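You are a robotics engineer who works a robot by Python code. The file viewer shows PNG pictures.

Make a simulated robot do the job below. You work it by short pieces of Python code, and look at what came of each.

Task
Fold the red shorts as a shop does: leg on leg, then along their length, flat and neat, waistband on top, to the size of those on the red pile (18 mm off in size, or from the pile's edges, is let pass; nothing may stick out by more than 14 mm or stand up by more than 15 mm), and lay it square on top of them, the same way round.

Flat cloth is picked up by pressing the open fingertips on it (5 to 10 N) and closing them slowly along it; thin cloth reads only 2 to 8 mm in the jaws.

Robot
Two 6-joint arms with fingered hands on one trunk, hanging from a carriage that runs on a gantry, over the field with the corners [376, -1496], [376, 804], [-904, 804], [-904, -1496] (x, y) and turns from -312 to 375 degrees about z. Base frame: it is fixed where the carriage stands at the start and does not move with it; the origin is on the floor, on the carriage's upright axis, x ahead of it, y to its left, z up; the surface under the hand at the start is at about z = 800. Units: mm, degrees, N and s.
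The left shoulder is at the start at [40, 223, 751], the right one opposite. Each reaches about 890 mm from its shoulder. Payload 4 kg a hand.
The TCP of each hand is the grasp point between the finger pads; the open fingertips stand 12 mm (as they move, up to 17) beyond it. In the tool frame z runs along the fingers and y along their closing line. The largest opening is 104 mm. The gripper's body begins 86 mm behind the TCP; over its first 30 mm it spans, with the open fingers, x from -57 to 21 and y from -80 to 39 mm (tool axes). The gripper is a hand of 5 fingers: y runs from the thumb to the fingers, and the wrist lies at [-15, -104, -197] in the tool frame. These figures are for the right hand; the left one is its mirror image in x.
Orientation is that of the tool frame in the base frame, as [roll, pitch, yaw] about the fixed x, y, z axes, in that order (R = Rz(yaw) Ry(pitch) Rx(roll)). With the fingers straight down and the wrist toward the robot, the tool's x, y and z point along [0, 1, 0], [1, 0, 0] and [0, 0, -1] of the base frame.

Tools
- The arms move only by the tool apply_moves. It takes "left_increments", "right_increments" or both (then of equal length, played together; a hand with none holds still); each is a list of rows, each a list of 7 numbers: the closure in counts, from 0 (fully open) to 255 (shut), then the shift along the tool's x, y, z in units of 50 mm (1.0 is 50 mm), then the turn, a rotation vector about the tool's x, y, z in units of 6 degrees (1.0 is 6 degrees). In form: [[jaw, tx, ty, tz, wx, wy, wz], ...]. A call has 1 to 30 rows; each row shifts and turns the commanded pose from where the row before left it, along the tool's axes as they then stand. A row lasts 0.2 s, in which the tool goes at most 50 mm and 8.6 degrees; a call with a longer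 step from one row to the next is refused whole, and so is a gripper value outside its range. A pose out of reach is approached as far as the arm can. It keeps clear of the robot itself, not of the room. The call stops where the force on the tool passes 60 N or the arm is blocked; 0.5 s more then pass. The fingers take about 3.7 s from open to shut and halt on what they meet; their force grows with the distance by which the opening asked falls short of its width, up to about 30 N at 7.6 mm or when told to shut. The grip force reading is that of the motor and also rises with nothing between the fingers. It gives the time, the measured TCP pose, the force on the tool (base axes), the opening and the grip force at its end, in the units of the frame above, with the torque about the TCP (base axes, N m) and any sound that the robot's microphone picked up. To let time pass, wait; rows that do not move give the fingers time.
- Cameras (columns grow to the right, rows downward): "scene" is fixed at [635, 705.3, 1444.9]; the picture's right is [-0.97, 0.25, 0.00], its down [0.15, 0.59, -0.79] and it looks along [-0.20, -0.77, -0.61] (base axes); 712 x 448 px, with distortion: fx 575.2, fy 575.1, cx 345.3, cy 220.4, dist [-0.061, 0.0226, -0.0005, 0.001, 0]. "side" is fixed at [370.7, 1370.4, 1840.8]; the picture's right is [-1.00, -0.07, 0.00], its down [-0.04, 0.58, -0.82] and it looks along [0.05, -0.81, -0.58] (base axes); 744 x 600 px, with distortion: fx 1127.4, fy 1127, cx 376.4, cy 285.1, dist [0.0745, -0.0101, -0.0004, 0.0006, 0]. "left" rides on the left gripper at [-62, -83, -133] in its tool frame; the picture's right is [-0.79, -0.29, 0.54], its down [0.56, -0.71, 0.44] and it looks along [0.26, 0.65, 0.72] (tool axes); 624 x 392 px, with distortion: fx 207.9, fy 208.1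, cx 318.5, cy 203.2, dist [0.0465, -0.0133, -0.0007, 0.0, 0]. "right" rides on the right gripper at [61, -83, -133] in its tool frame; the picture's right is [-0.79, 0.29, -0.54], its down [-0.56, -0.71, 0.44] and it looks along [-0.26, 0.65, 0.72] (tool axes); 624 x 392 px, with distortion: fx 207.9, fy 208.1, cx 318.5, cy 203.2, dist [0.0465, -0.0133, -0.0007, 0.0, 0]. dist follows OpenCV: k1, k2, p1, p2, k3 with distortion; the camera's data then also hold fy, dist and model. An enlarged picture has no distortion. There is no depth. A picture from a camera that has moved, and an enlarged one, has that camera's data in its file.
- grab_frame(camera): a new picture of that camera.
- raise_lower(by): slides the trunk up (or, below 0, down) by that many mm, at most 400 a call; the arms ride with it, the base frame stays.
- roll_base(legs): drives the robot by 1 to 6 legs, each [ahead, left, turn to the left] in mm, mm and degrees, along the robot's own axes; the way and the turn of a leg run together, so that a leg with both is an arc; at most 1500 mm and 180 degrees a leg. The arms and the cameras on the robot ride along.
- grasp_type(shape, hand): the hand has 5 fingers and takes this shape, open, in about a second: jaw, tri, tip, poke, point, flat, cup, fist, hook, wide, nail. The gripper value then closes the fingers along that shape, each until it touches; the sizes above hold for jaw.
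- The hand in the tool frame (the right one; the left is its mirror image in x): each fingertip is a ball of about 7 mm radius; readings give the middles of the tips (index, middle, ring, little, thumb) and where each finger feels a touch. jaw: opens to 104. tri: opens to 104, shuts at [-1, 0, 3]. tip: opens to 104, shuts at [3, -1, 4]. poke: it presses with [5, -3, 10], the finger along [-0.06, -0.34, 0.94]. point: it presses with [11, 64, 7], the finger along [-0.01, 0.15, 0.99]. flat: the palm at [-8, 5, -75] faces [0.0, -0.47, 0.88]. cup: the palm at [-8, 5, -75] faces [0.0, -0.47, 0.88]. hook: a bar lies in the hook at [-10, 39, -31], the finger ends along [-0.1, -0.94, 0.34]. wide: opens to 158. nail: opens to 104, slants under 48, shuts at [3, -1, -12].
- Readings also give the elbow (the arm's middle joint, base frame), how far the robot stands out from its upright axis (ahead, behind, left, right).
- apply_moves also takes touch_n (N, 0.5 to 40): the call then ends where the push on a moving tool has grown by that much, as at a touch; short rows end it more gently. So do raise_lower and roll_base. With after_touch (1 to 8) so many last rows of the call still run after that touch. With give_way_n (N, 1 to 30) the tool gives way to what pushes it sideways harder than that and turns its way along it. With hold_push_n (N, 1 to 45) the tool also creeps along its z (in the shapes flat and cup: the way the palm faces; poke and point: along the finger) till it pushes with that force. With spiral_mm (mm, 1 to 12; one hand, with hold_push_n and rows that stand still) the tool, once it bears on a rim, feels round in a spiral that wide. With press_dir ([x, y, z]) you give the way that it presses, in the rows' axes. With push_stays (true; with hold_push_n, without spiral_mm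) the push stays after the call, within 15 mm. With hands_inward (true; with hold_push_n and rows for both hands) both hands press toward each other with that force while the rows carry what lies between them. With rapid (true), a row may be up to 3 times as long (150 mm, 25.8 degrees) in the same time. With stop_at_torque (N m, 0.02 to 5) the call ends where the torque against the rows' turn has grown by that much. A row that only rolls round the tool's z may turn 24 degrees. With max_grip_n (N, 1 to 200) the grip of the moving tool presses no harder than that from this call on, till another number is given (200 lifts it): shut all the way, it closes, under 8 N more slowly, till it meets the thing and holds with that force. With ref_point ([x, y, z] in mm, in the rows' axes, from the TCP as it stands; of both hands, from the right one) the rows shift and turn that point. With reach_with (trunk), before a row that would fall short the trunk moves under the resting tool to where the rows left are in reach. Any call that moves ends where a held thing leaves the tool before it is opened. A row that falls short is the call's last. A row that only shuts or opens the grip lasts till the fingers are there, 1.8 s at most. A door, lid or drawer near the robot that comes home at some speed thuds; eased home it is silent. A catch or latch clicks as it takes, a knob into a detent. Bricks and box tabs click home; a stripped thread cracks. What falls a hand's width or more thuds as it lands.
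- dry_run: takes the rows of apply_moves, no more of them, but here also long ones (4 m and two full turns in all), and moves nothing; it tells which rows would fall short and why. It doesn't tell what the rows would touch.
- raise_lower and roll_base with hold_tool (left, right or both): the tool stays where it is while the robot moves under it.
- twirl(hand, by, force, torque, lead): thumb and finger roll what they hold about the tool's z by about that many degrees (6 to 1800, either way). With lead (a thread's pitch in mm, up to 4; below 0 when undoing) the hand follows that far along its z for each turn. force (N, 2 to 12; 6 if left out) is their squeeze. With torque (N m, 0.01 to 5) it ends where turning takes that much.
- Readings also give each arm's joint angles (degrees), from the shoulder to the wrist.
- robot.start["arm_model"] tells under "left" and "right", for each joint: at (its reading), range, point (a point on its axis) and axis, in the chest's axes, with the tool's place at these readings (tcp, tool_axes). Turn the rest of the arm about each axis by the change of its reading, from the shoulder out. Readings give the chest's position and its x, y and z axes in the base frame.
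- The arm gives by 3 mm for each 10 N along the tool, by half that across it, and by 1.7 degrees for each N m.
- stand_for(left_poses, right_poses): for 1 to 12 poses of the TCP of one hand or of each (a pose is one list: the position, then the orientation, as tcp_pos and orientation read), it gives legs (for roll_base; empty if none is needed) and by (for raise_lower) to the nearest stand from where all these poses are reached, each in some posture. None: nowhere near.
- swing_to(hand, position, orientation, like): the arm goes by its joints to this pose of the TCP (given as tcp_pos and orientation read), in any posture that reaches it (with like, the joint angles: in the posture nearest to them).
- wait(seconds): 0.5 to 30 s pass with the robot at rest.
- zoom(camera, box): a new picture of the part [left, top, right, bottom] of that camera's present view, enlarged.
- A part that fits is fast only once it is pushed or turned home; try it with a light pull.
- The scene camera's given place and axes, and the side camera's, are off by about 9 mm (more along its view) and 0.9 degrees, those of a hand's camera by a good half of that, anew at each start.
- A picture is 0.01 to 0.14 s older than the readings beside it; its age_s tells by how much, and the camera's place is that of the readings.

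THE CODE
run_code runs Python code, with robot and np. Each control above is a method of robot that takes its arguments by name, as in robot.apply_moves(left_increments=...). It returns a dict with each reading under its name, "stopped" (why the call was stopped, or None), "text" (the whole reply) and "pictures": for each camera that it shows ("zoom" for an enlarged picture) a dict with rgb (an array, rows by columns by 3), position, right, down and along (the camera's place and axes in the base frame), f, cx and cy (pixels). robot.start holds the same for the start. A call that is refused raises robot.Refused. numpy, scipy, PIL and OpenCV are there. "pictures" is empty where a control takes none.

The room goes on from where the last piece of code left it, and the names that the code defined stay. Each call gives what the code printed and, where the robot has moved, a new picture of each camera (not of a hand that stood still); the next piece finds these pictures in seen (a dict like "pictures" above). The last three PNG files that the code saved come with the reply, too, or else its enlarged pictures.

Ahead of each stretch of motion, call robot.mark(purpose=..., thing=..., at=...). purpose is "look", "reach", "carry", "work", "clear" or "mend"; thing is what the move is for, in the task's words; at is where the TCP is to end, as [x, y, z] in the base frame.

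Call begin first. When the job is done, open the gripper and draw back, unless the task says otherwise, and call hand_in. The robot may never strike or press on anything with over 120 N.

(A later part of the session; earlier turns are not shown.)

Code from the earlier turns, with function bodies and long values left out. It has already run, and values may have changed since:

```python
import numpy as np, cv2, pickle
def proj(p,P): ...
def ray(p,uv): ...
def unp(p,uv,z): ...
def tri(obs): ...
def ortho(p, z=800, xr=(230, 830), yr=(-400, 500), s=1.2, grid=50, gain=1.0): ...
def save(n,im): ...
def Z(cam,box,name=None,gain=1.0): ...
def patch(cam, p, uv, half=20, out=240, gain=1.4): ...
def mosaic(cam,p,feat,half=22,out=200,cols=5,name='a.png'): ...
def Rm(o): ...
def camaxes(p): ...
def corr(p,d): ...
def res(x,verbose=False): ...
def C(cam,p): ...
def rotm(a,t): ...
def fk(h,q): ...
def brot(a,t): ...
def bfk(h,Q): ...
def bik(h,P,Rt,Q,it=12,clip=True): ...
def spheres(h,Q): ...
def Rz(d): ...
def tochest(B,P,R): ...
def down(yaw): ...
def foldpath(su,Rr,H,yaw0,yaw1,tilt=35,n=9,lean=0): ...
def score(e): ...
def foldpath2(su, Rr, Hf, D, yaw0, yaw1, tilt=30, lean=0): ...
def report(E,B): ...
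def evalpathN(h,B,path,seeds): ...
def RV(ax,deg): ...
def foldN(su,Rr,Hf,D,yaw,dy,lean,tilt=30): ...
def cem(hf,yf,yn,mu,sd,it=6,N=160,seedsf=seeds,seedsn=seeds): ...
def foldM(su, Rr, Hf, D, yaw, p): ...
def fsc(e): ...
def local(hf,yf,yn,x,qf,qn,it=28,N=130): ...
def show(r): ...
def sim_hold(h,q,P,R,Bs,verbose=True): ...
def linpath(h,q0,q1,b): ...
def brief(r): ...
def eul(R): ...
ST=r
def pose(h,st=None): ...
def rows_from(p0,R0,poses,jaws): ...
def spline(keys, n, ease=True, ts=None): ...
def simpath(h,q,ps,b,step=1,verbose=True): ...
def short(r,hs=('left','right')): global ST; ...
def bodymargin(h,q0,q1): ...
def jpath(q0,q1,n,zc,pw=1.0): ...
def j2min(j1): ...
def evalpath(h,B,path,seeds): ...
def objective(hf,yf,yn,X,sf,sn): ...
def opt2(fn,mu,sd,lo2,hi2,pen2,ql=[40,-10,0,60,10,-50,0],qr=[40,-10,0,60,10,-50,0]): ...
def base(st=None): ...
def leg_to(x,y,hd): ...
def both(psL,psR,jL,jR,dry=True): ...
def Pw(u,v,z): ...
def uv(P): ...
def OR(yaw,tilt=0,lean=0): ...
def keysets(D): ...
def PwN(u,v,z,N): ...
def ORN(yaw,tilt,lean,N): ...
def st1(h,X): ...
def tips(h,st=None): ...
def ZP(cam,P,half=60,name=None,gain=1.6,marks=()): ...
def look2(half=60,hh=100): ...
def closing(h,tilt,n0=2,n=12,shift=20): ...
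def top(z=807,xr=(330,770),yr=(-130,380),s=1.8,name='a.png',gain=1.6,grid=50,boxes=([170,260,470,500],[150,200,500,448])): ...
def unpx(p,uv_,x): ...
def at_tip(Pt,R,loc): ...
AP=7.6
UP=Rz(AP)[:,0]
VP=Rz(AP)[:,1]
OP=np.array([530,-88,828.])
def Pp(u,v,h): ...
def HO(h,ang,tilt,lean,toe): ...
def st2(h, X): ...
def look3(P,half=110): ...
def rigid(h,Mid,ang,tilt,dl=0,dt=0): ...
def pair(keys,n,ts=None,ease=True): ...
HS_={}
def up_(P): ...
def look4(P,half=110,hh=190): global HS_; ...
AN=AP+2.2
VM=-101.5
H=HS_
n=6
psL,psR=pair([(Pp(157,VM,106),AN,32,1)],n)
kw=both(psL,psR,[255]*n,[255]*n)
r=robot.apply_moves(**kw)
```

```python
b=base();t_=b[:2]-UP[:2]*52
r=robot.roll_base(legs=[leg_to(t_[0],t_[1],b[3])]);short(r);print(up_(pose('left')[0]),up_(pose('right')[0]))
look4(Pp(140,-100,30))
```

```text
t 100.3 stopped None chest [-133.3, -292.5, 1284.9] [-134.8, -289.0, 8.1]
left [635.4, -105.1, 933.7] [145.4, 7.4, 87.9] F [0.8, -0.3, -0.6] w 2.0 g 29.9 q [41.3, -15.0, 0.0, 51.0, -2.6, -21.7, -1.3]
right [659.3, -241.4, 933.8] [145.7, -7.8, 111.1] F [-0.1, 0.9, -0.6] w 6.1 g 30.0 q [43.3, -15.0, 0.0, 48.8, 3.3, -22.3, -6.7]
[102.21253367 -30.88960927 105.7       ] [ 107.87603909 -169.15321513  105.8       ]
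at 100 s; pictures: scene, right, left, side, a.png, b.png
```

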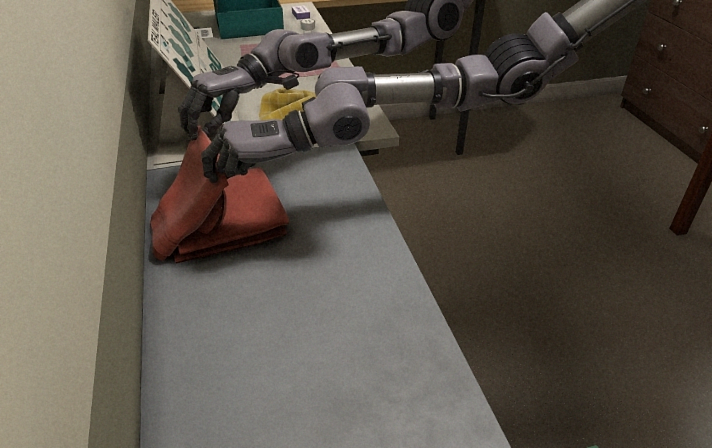

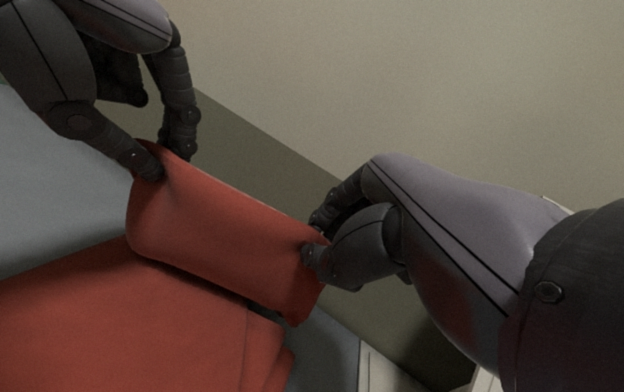

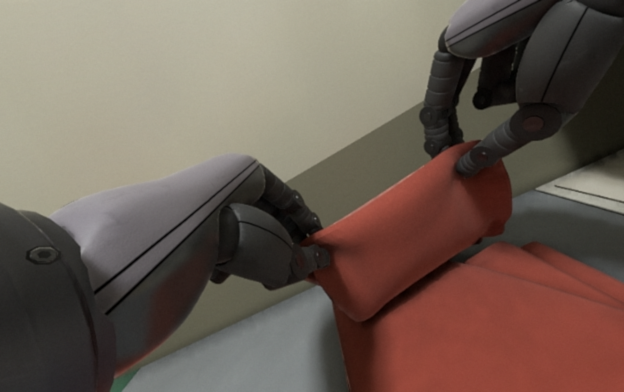

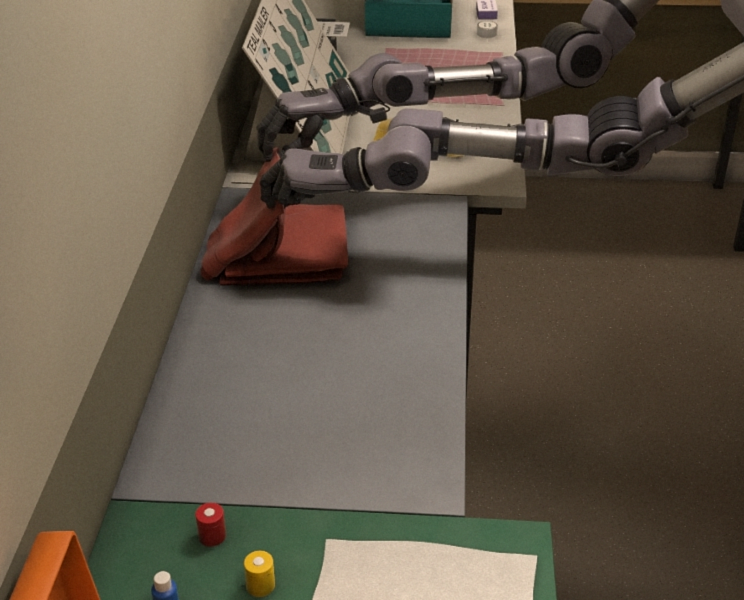

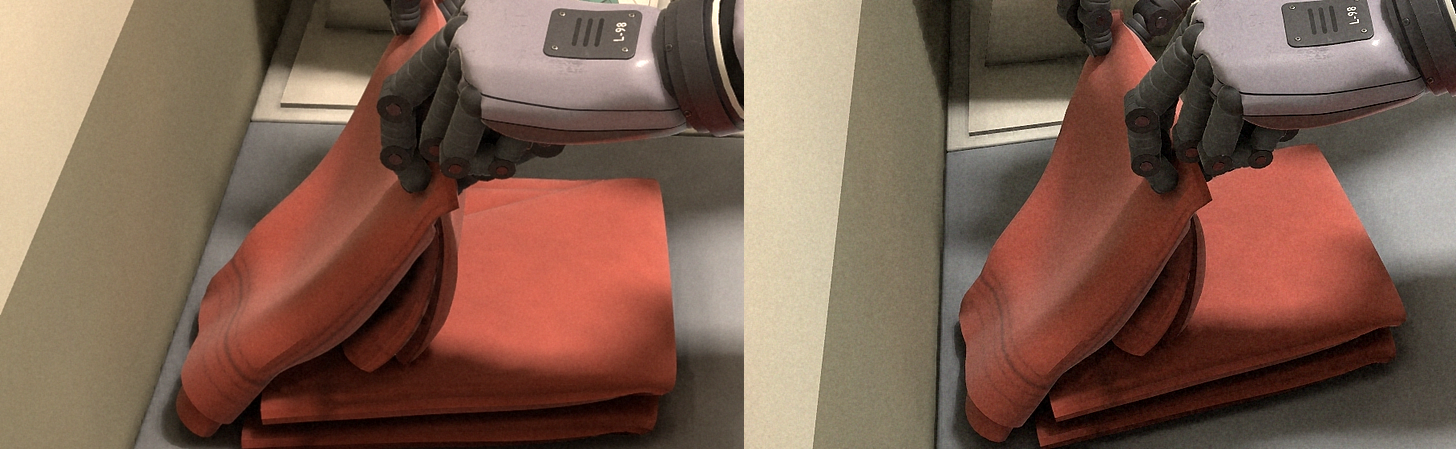

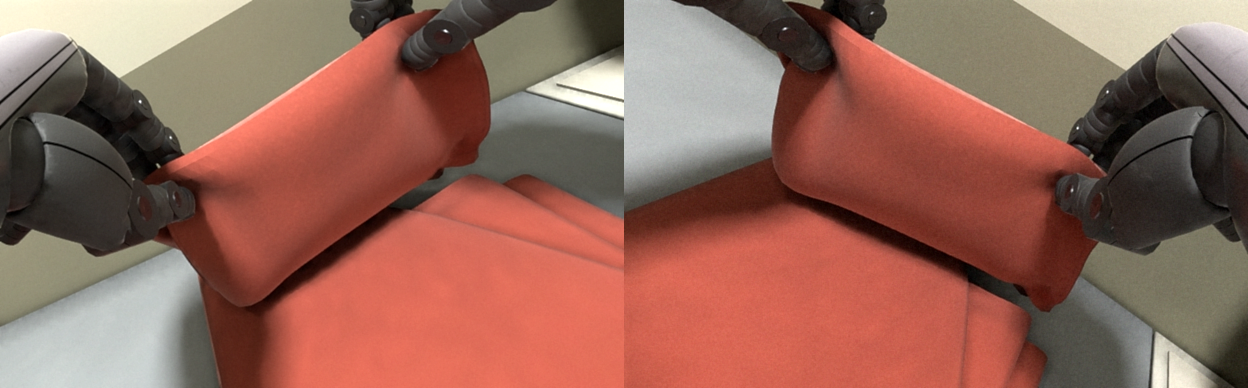

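```python
def orthoP(p,h,ur=(-40,250),vr=(-260,40),s=2.2,gain=1.5,grid=20):
    q=dict(p);Rp=Rz(AP).T;q['position']=Rp@(p['position']-OP)
    for k in('right','down','along'): q[k]=Rp@p[k]
    return ortho(q,z=h,xr=ur,yr=vr,s=s,gain=gain,grid=grid)
zr_=ZP('right',Pp(100,-200,0),90,gain=1.6);save('c.png',np.hstack([orthoP(C('right',seen['right']),-6),orthoP(zr_,-6)]));print(up_(zr_['position']))
n=7
psL,psR=pair([(Pp(94,VM,64),AN,33,2)],n)
simpath('left',ST['left_joint angles'],psL[-1:],base());simpath('right',ST['right_joint angles'],psR[-1:],base())
kw=both(psL,psR,[255]*n,[255]*n)
save('a.png',zr_['im'])
```

```text
[ -46.90691477 -152.11228895  181.66281554]
left [ 625. -108.  892.] [ 39. -15.   0.  47.   1. -14.  -5.] err [0.] sv [0.13] wall 136.0 low 927.0 body 174.0
right [ 648. -244.  892.] [ 41. -14.   0.  46.  13. -17. -15.] err [0.] sv [0.16] wall 103.0 low 929.0 body 180.0
max step 7.9 0.3
['every row is in reach']
at 100 s; pictures: scene, side, c.png, a.png
```

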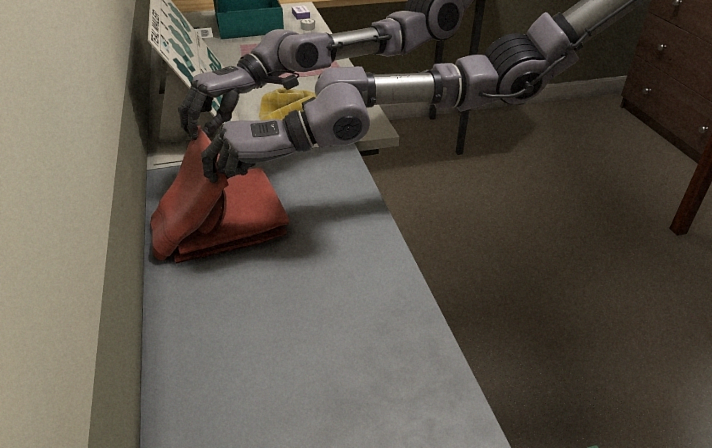

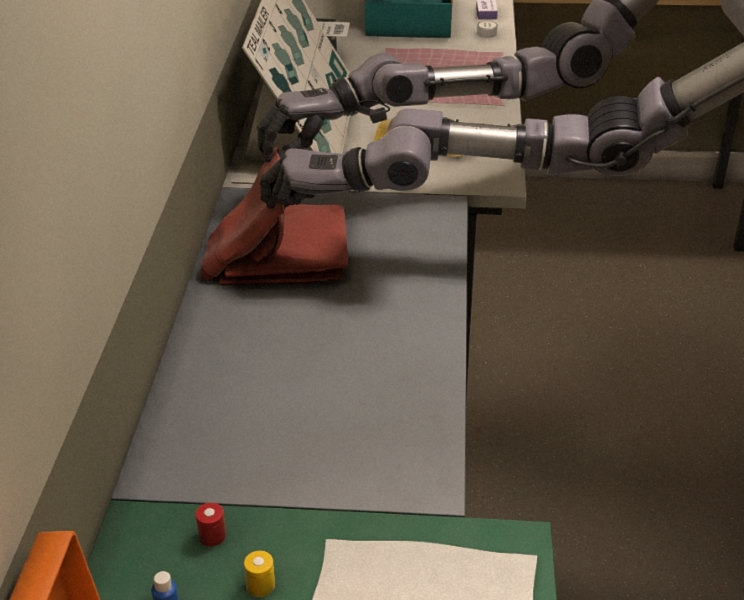

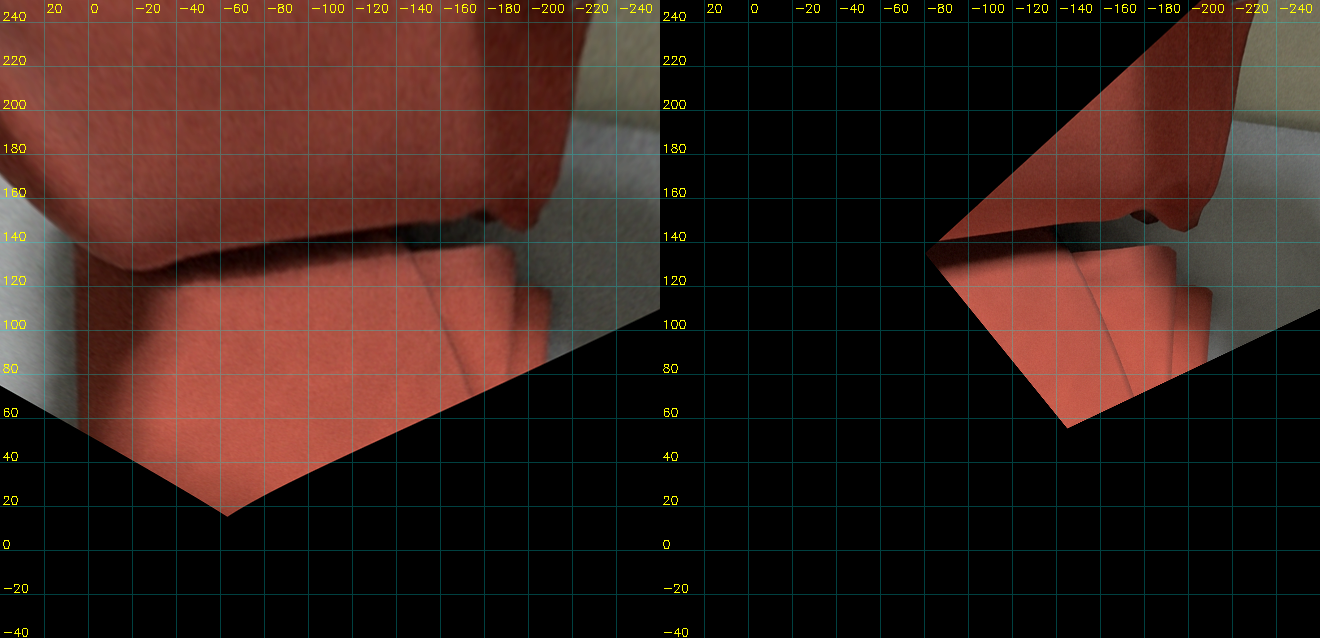

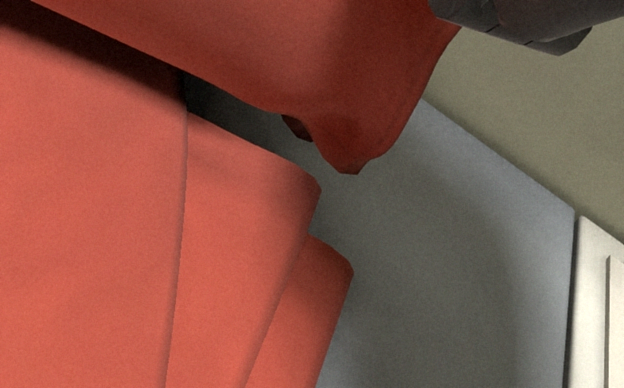

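```python
r=robot.raise_lower(by=-40);short(r)
b=base();t_=b[:2]-UP[:2]*66-VP[:2]*3
r=robot.roll_base(legs=[leg_to(t_[0],t_[1],b[3])]);short(r);print(up_(pose('left')[0]),up_(pose('right')[0]))
look4(Pp(110,-100,20))
```

```text
t 101.4 stopped None chest [-133.5, -292.5, 1245.5] [-135.0, -289.0, 8.1]
left [635.5, -105.5, 894.4] [145.4, 7.3, 88.0] F [0.6, -0.2, -0.4] w 2.0 g 29.3 q [41.4, -15.1, 0.0, 50.8, -2.8, -21.6, -1.2]
right [659.0, -241.4, 894.5] [145.7, -7.8, 111.1] F [0.0, 0.6, -0.3] w 6.1 g 30.1 q [43.3, -15.0, 0.0, 48.8, 3.3, -22.3, -6.7]
t 102.7 stopped None chest [-199.2, -304.3, 1245.4] [-201.1, -309.9, 8.3]
left [569.6, -117.5, 893.4] [145.4, 7.4, 87.9] F [0.6, -0.2, -0.9] w 2.0 g 29.6 q [41.4, -15.0, 0.0, 50.7, -2.7, -21.5, -1.2]
right [593.0, -253.4, 893.4] [145.8, -7.8, 111.1] F [-0.2, 0.5, -0.3] w 6.1 g 29.5 q [43.3, -15.0, 0.0, 48.7, 3.3, -22.3, -6.7]
[ 35.35057188 -34.47821149  65.4       ] [  40.57137209 -172.27920294   65.4       ]
at 103 s; pictures: scene, right, left, side, a.png, b.png
```

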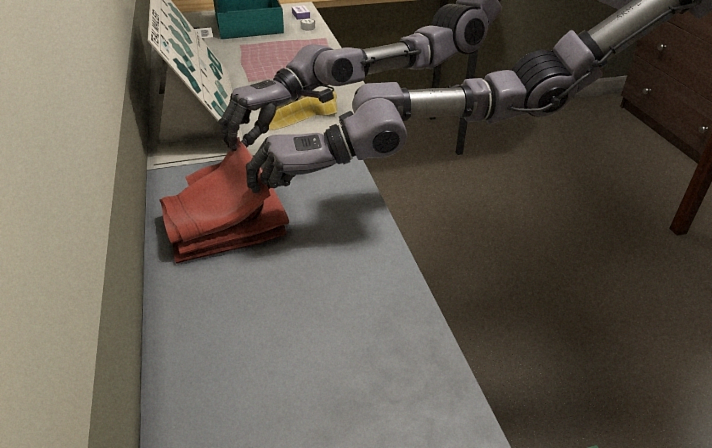

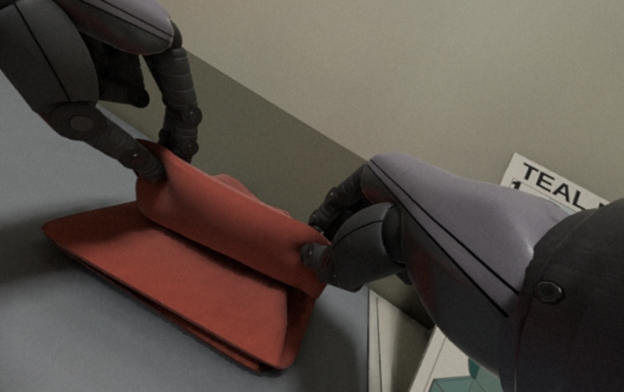

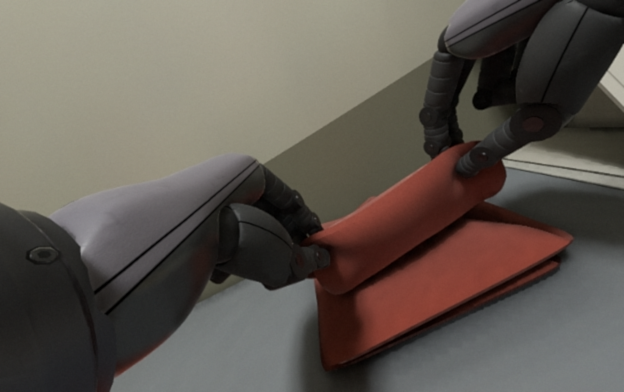

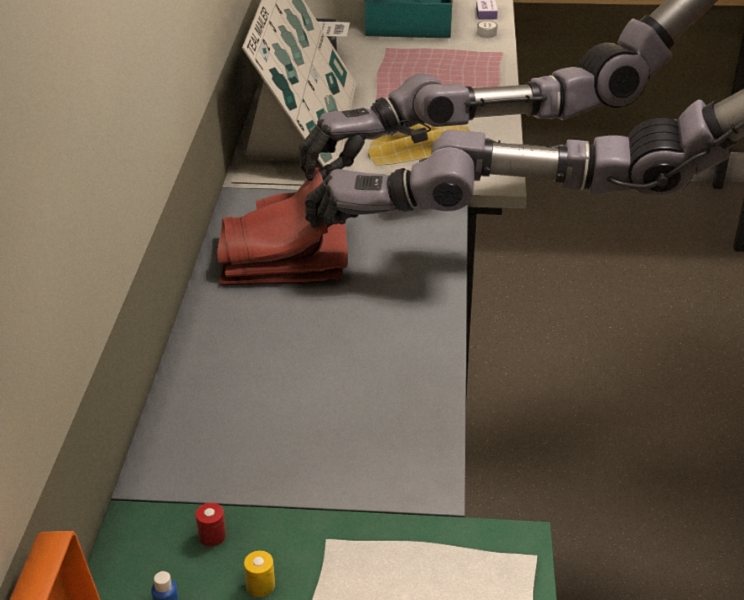

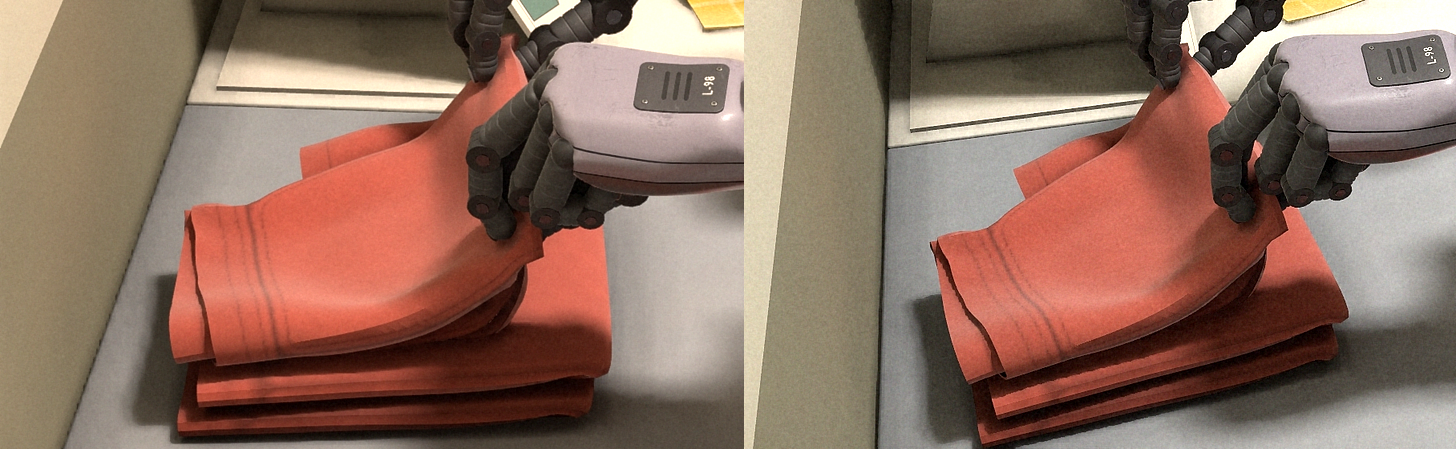

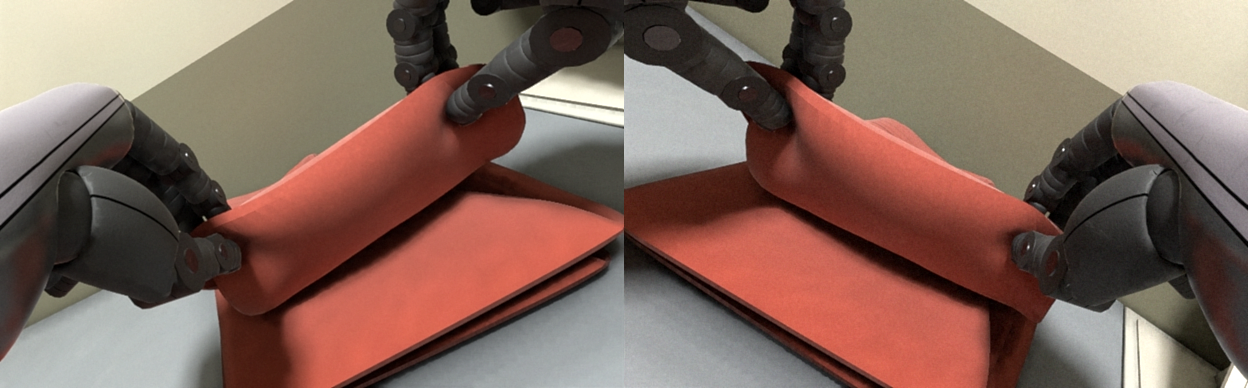

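```python
H=HS_
for nm,o in dict(wL=[(H['side'],(176,361+75)),(H['scene'],(970-744,383))],wR=[(H['side'],(186,211+75)),(H['scene'],(931-744,242))],hem=[(H['side'],(301,148+75)),(H['scene'],(1014-744,170))],fL=[(H['side'],(217,365+75)),(H['scene'],(1008-744,379))],crotch=[(H['side'],(543,257+75)),(H['scene'],(1288-744,230))],
   pileWL=[(H['side'],(199,405+75)),(H['scene'],(996-744,419))],pileWL0=[(H['side'],(179,437+75)),(H['scene'],(982-744,444))]).items():
    X,e=tri(o);print(nm,up_(X).round(0),e)
save('a.png',np.hstack([orthoP(H['side'],12),orthoP(H['scene'],12)]))
```

```text
wL [200.  -5.  11.] [0.0, 0.0]
wR [ 202. -136.   11.] [0.1, 0.1]
hem [ 147. -188.   13.] [0.2, 0.2]
fL [182.  -5.   8.] [0.1, 0.1]
crotch [28. -5. 61.] [0.2, 0.2]
pileWL [192.   1. -11.] [0.7, 0.7]
pileWL0 [202.  -6. -33.] [0.7, 0.7]
at 103 s; pictures: a.png
```

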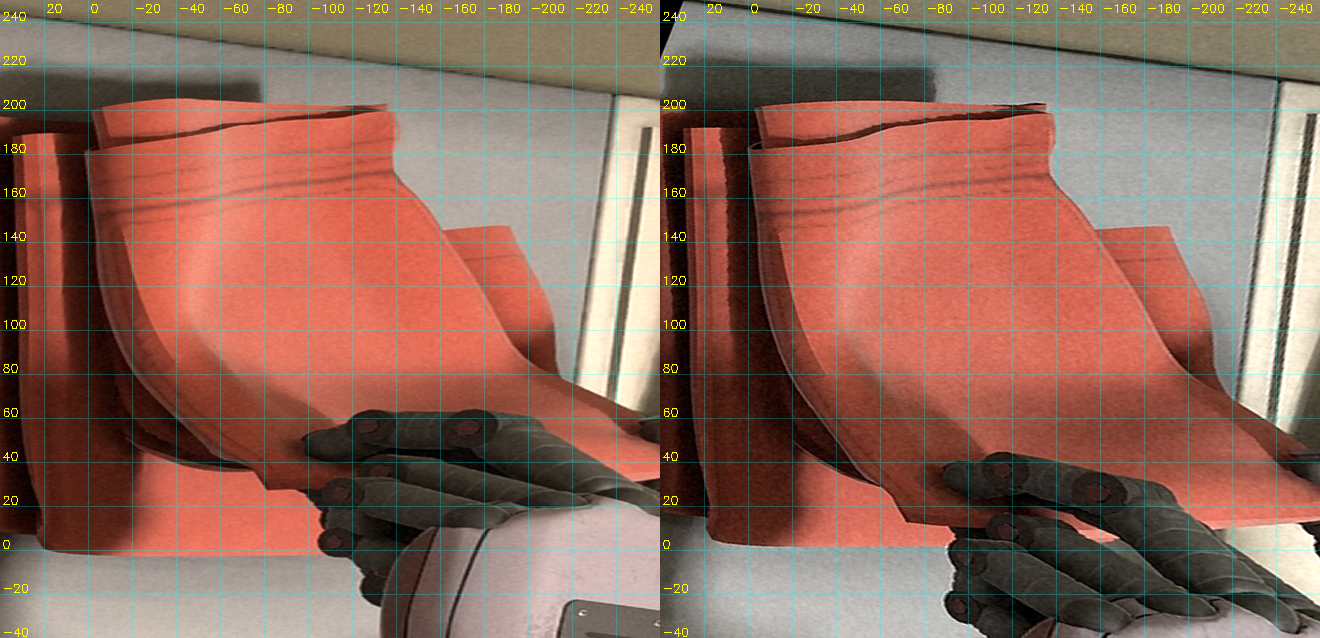

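```python
n=8;VM=-100.5
psL,psR=pair([(Pp(27,-102,48),AN,32.5,1.5),(Pp(18,VM,26),AN,33,2.5)],n)
simpath('left',ST['left_joint angles'],psL,base(),4);simpath('right',ST['right_joint angles'],psR,base(),4)
kw=both(psL,psR,[255]*n,[255]*n)
```

```text
left [ 567. -118.  891.] [ 41. -15.   0.  51.  -2. -21.  -2.] err [0.] sv [0.18] wall 193.0 low 929.0 body 175.0
left [ 555. -117.  868.] [ 38. -15.   0.  53.   0. -19.  -4.] err [0.] sv [0.17] wall 206.0 low 904.0 body 170.0
left [ 549. -117.  854.] [ 37. -14.   0.  52.   4. -17.  -7.] err [0.] sv [0.16] wall 212.0 low 889.0 body 170.0
right [ 591. -253.  891.] [ 43. -15.   0.  49.   4. -22.  -7.] err [0.] sv [0.2] wall 161.0 low 930.0 body 179.0
right [ 578. -253.  868.] [ 40. -15.   0.  51.   8. -21. -12.] err [0.] sv [0.19] wall 173.0 low 906.0 body 175.0
right [ 573. -253.  854.] [ 39. -14.   0.  50.  12. -19. -15.] err [0.] sv [0.18] wall 179.0 low 891.0 body 174.0
max step 7.0 0.3
['every row is in reach']
at 103 s; pictures: scene, side
```

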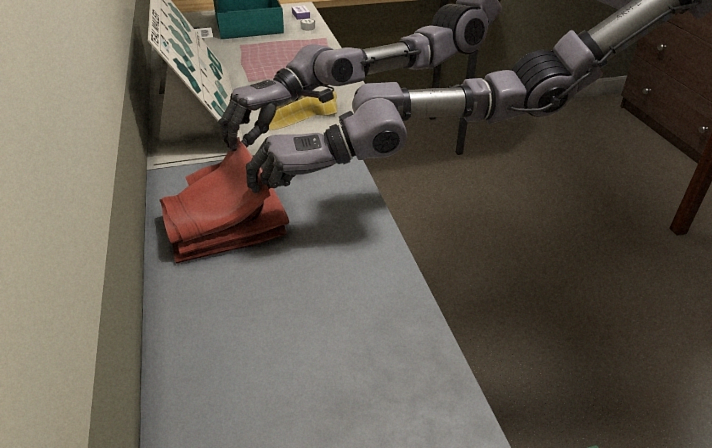

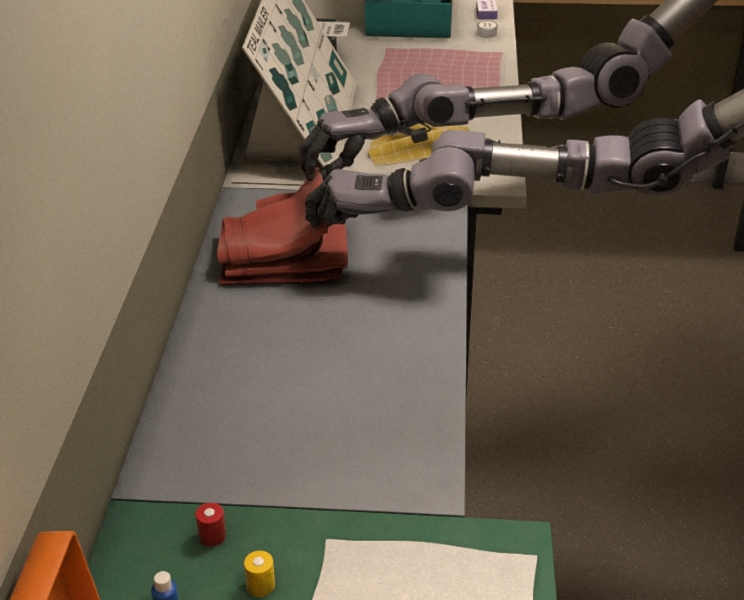

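```python
r=robot.apply_moves(**kw);short(r);print(up_(pose('left')[0]),up_(pose('right')[0]))
look4(Pp(90,-100,10),100,170);H=HS_
save('c.png',np.hstack([orthoP(H['side'],12),orthoP(H['scene'],12)]))
```

```text
t 104.7 stopped None chest [-199.4, -304.3, 1245.5] [-201.4, -310.0, 8.3]
left [549.1, -116.7, 854.7] [143.9, 8.2, 87.3] F [0.4, -0.6, 1.5] w 2.0 g 29.6 q [36.5, -14.4, 0.0, 52.7, 4.1, -17.5, -7.7]
right [572.5, -252.9, 854.9] [144.8, -9.2, 112.1] F [-0.7, 0.4, 0.2] w 6.1 g 29.9 q [38.8, -14.6, 0.0, 50.4, 10.9, -19.2, -13.8]
["left joints allow a turn about the tool's z of: [0.0, 0.0]", "right joints allow a turn about the tool's z of: [0.0, -50.0]"]
[ 15.13645842 -30.97398306  26.7       ] [  20.31758171 -169.07233917   26.9       ]
at 105 s; pictures: scene, right, left, side, a.png, b.png, c.png
```

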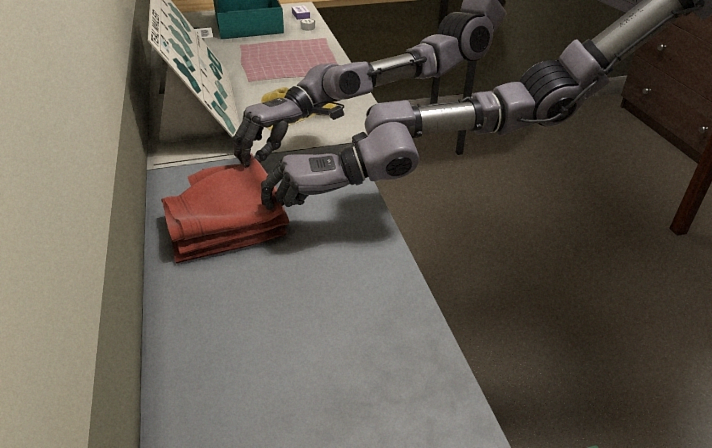

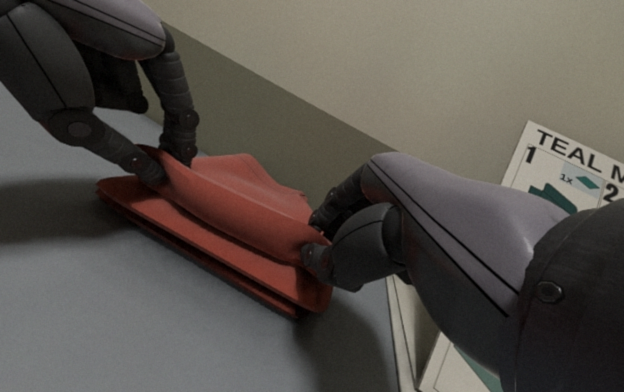

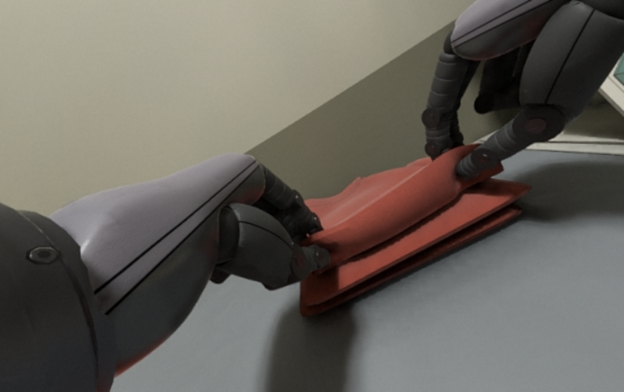

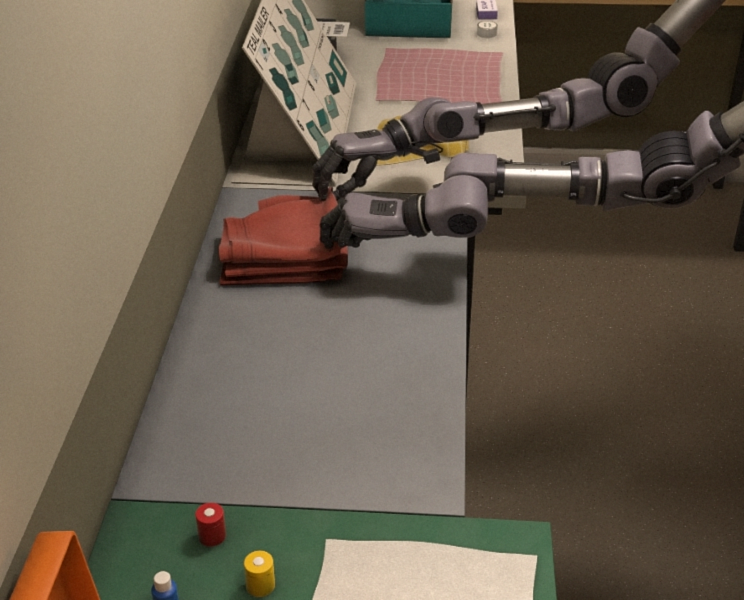

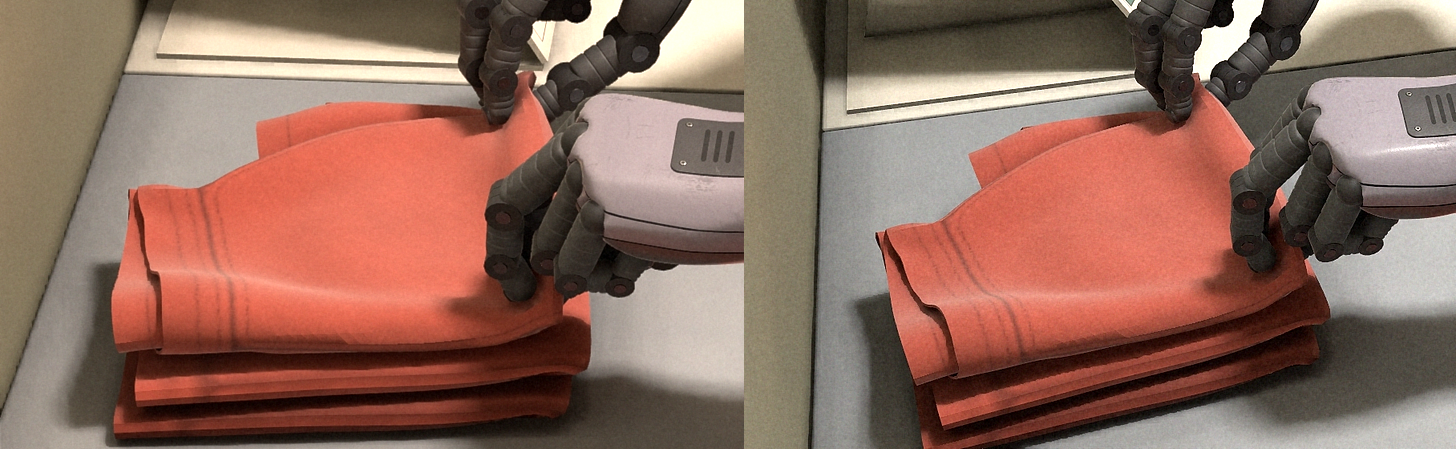

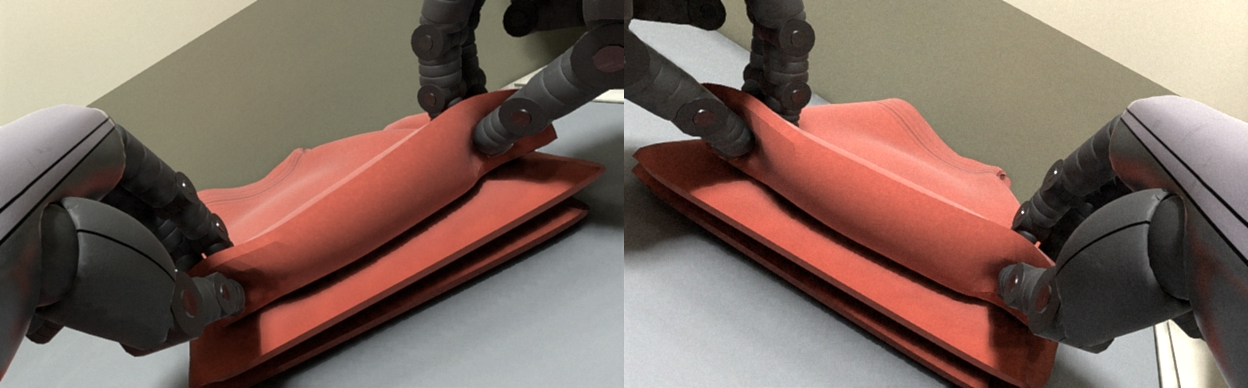

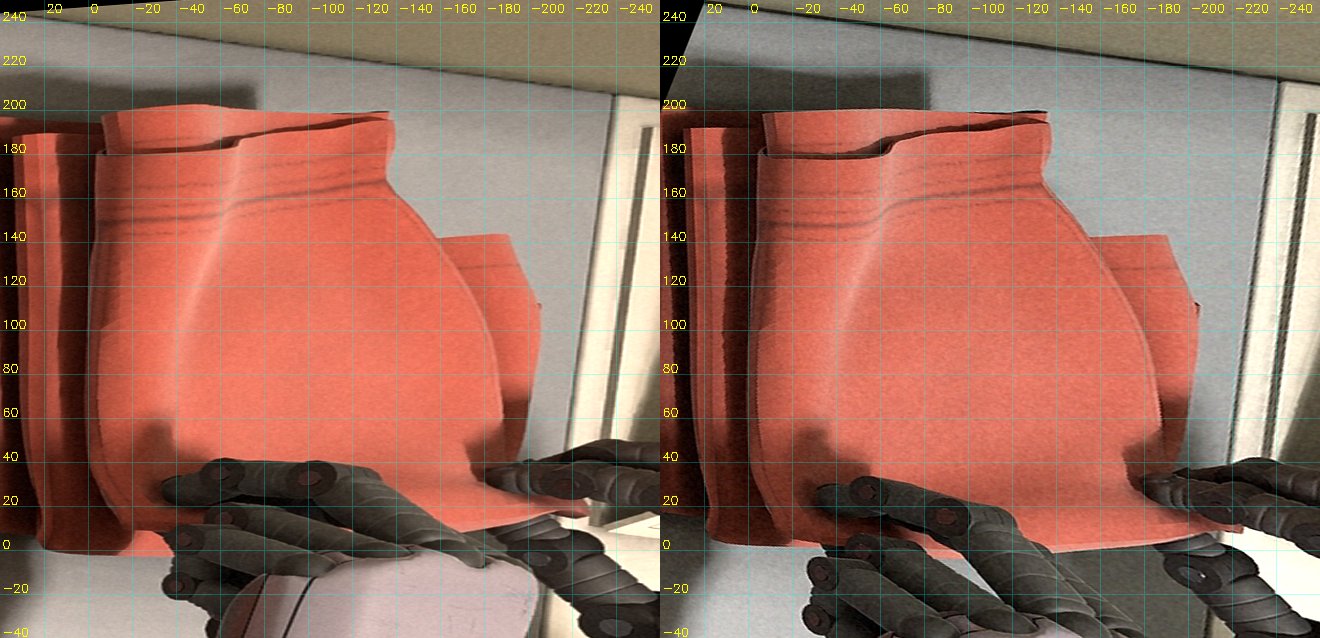

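```python
def rel_keys(h):
    sg=1 if h=='left' else -1;out=[]
    for (u_,h_,ti,dl,dv) in((17.5,27.5,33,2.5,0),(17,28.5,33,2.5,0),(16,29.5,32,3,0),(14,31,31,3.5,0),(10,35,29,4.5,0),(4,42,26,6,1),(-3,52,23,7,3),(-10,66,20,8,6),(-16,82,18,8,10),(-20,96,16,8,13),(-22,104,15,8,15)):
        P,R=rigid(h,Pp(u_,VM,h_),AN,ti,dl);out.append((P+VP*sg*dv,R))
    return out
kL,kR=rel_keys('left'),rel_keys('right');jw=[241,227,213,200,190,190,190,190,190,190,190]
simpath('left',ST['left_joint angles'],kL,base(),3);simpath('right',ST['right_joint angles'],kR,base(),3)
kw=both(kL,kR,jw,jw)
```

```text
left [ 549. -117.  856.] [ 36. -14.   0.  53.   4. -17.  -7.] err [0.] sv [0.16] wall 212.0 low 890.0 body 170.0
left [ 545. -118.  859.] [ 36. -14.   0.  55.   5. -21.  -7.] err [0.] sv [0.2] wall 215.0 low 898.0 body 170.0
left [ 528. -117.  880.] [ 36. -14.   0.  64.   7. -38.  -4.] err [0.] sv [0.33] wall 225.0 low 930.0 body 172.0
left [ 510. -109.  924.] [ 37. -13.   0.  73.   6. -54.   1.] err [0.] sv [0.44] wall 236.0 low 935.0 body 176.0
left [ 508. -108.  932.] [ 38. -13.   0.  74.   6. -57.   2.] err [0.] sv [0.45] wall 238.0 low 938.0 body 177.0
right [ 572. -253.  856.] [ 39. -15.   0.  51.  12. -20. -15.] err [0.] sv [0.18] wall 179.0 low 892.0 body 174.0
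right [ 569. -254.  859.] [ 39. -14.   0.  53.  11. -23. -13.] err [0.] sv [0.21] wall 180.0 low 900.0 body 174.0
right [ 552. -259.  880.] [ 38. -14.   0.  61.  11. -39.  -7.] err [0.] sv [0.33] wall 188.0 low 935.0 body 175.0
right [ 537. -271.  924.] [ 40. -14.   0.  70.   9. -55.  -1.] err [0.] sv [0.42] wall 197.0 low 945.0 body 178.0
right [ 535. -273.  932.] [ 40. -14.   0.  71.   8. -58.  -0.] err [0.] sv [0.42] wall 198.0 low 947.0 body 179.0
max step 17.5 3.4
['every row is in reach']
at 105 s; pictures: scene, side
```

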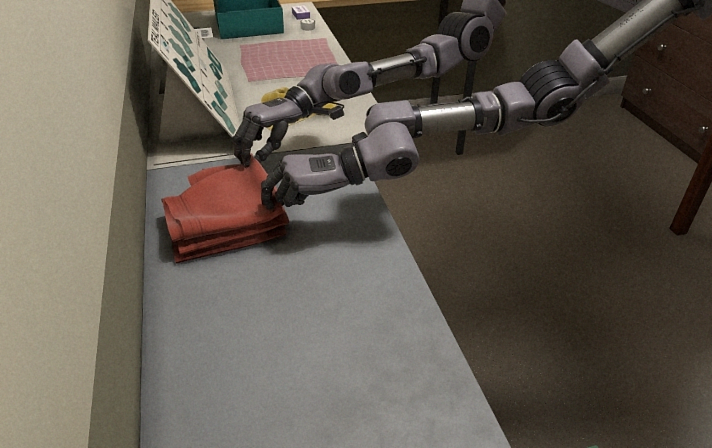

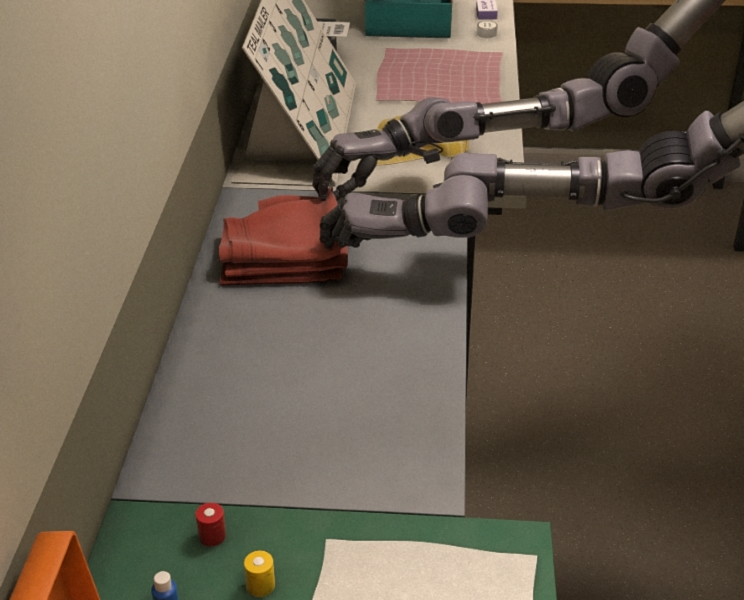

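```python
def rel_keys(h):
    sg=1 if h=='left' else -1;out=[]
    for (u_,h_,ti,dl,dv) in((17.5,27.5,33,2.5,0),(17,28.5,33,2.5,0),(16,29.5,32,3,0),(12,30,31,4,0),(6,31,29,5.5,0),(-2,33,26,7,1),(-9,41,23,8,3),(-14,56,20,8,6),(-18,76,18,8,10),(-21,94,16,8,13),(-22,104,15,8,15)):
        P,R=rigid(h,Pp(u_,VM,h_),AN,ti,dl);out.append((P+VP*sg*dv,R))
    return out
kL,kR=rel_keys('left'),rel_keys('right')
kw=both(kL,kR,jw,jw)
d=robot.dry_run(**kw)
if 'every row' in d['text']:
    robot.mark(purpose='clear',thing='folded red shorts',at=kL[-1][0].round(0).tolist())
    r=robot.apply_moves(**kw);short(r)
    look4(Pp(90,-100,10),100,170);H=HS_
    save('c.png',np.hstack([orthoP(H['side'],14),orthoP(H['scene'],14)]))
```

```text
max step 20.8 3.4
['every row is in reach']
t 108.0 stopped None chest [-199.2, -304.3, 1245.5] [-201.3, -310.0, 8.3]
left [508.7, -109.1, 931.2] [160.7, 16.9, 88.9] F [0.4, 0.2, -0.5] w 27.0 g 0.0 q [37.9, -13.4, 0.0, 73.8, 5.2, -56.4, 1.8]
right [535.6, -273.7, 931.5] [162.0, -17.7, 110.8] F [0.3, 0.3, -0.2] w 25.2 g 0.1 q [40.2, -13.5, 0.0, 70.7, 8.6, -57.7, -0.5]
["left joints allow a turn about the tool's z of: [70.0, -20.0]", "right joints allow a turn about the tool's z of: [30.0, -60.0]"]
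at 108 s; pictures: scene, right, left, side, a.png, b.png, c.png
```

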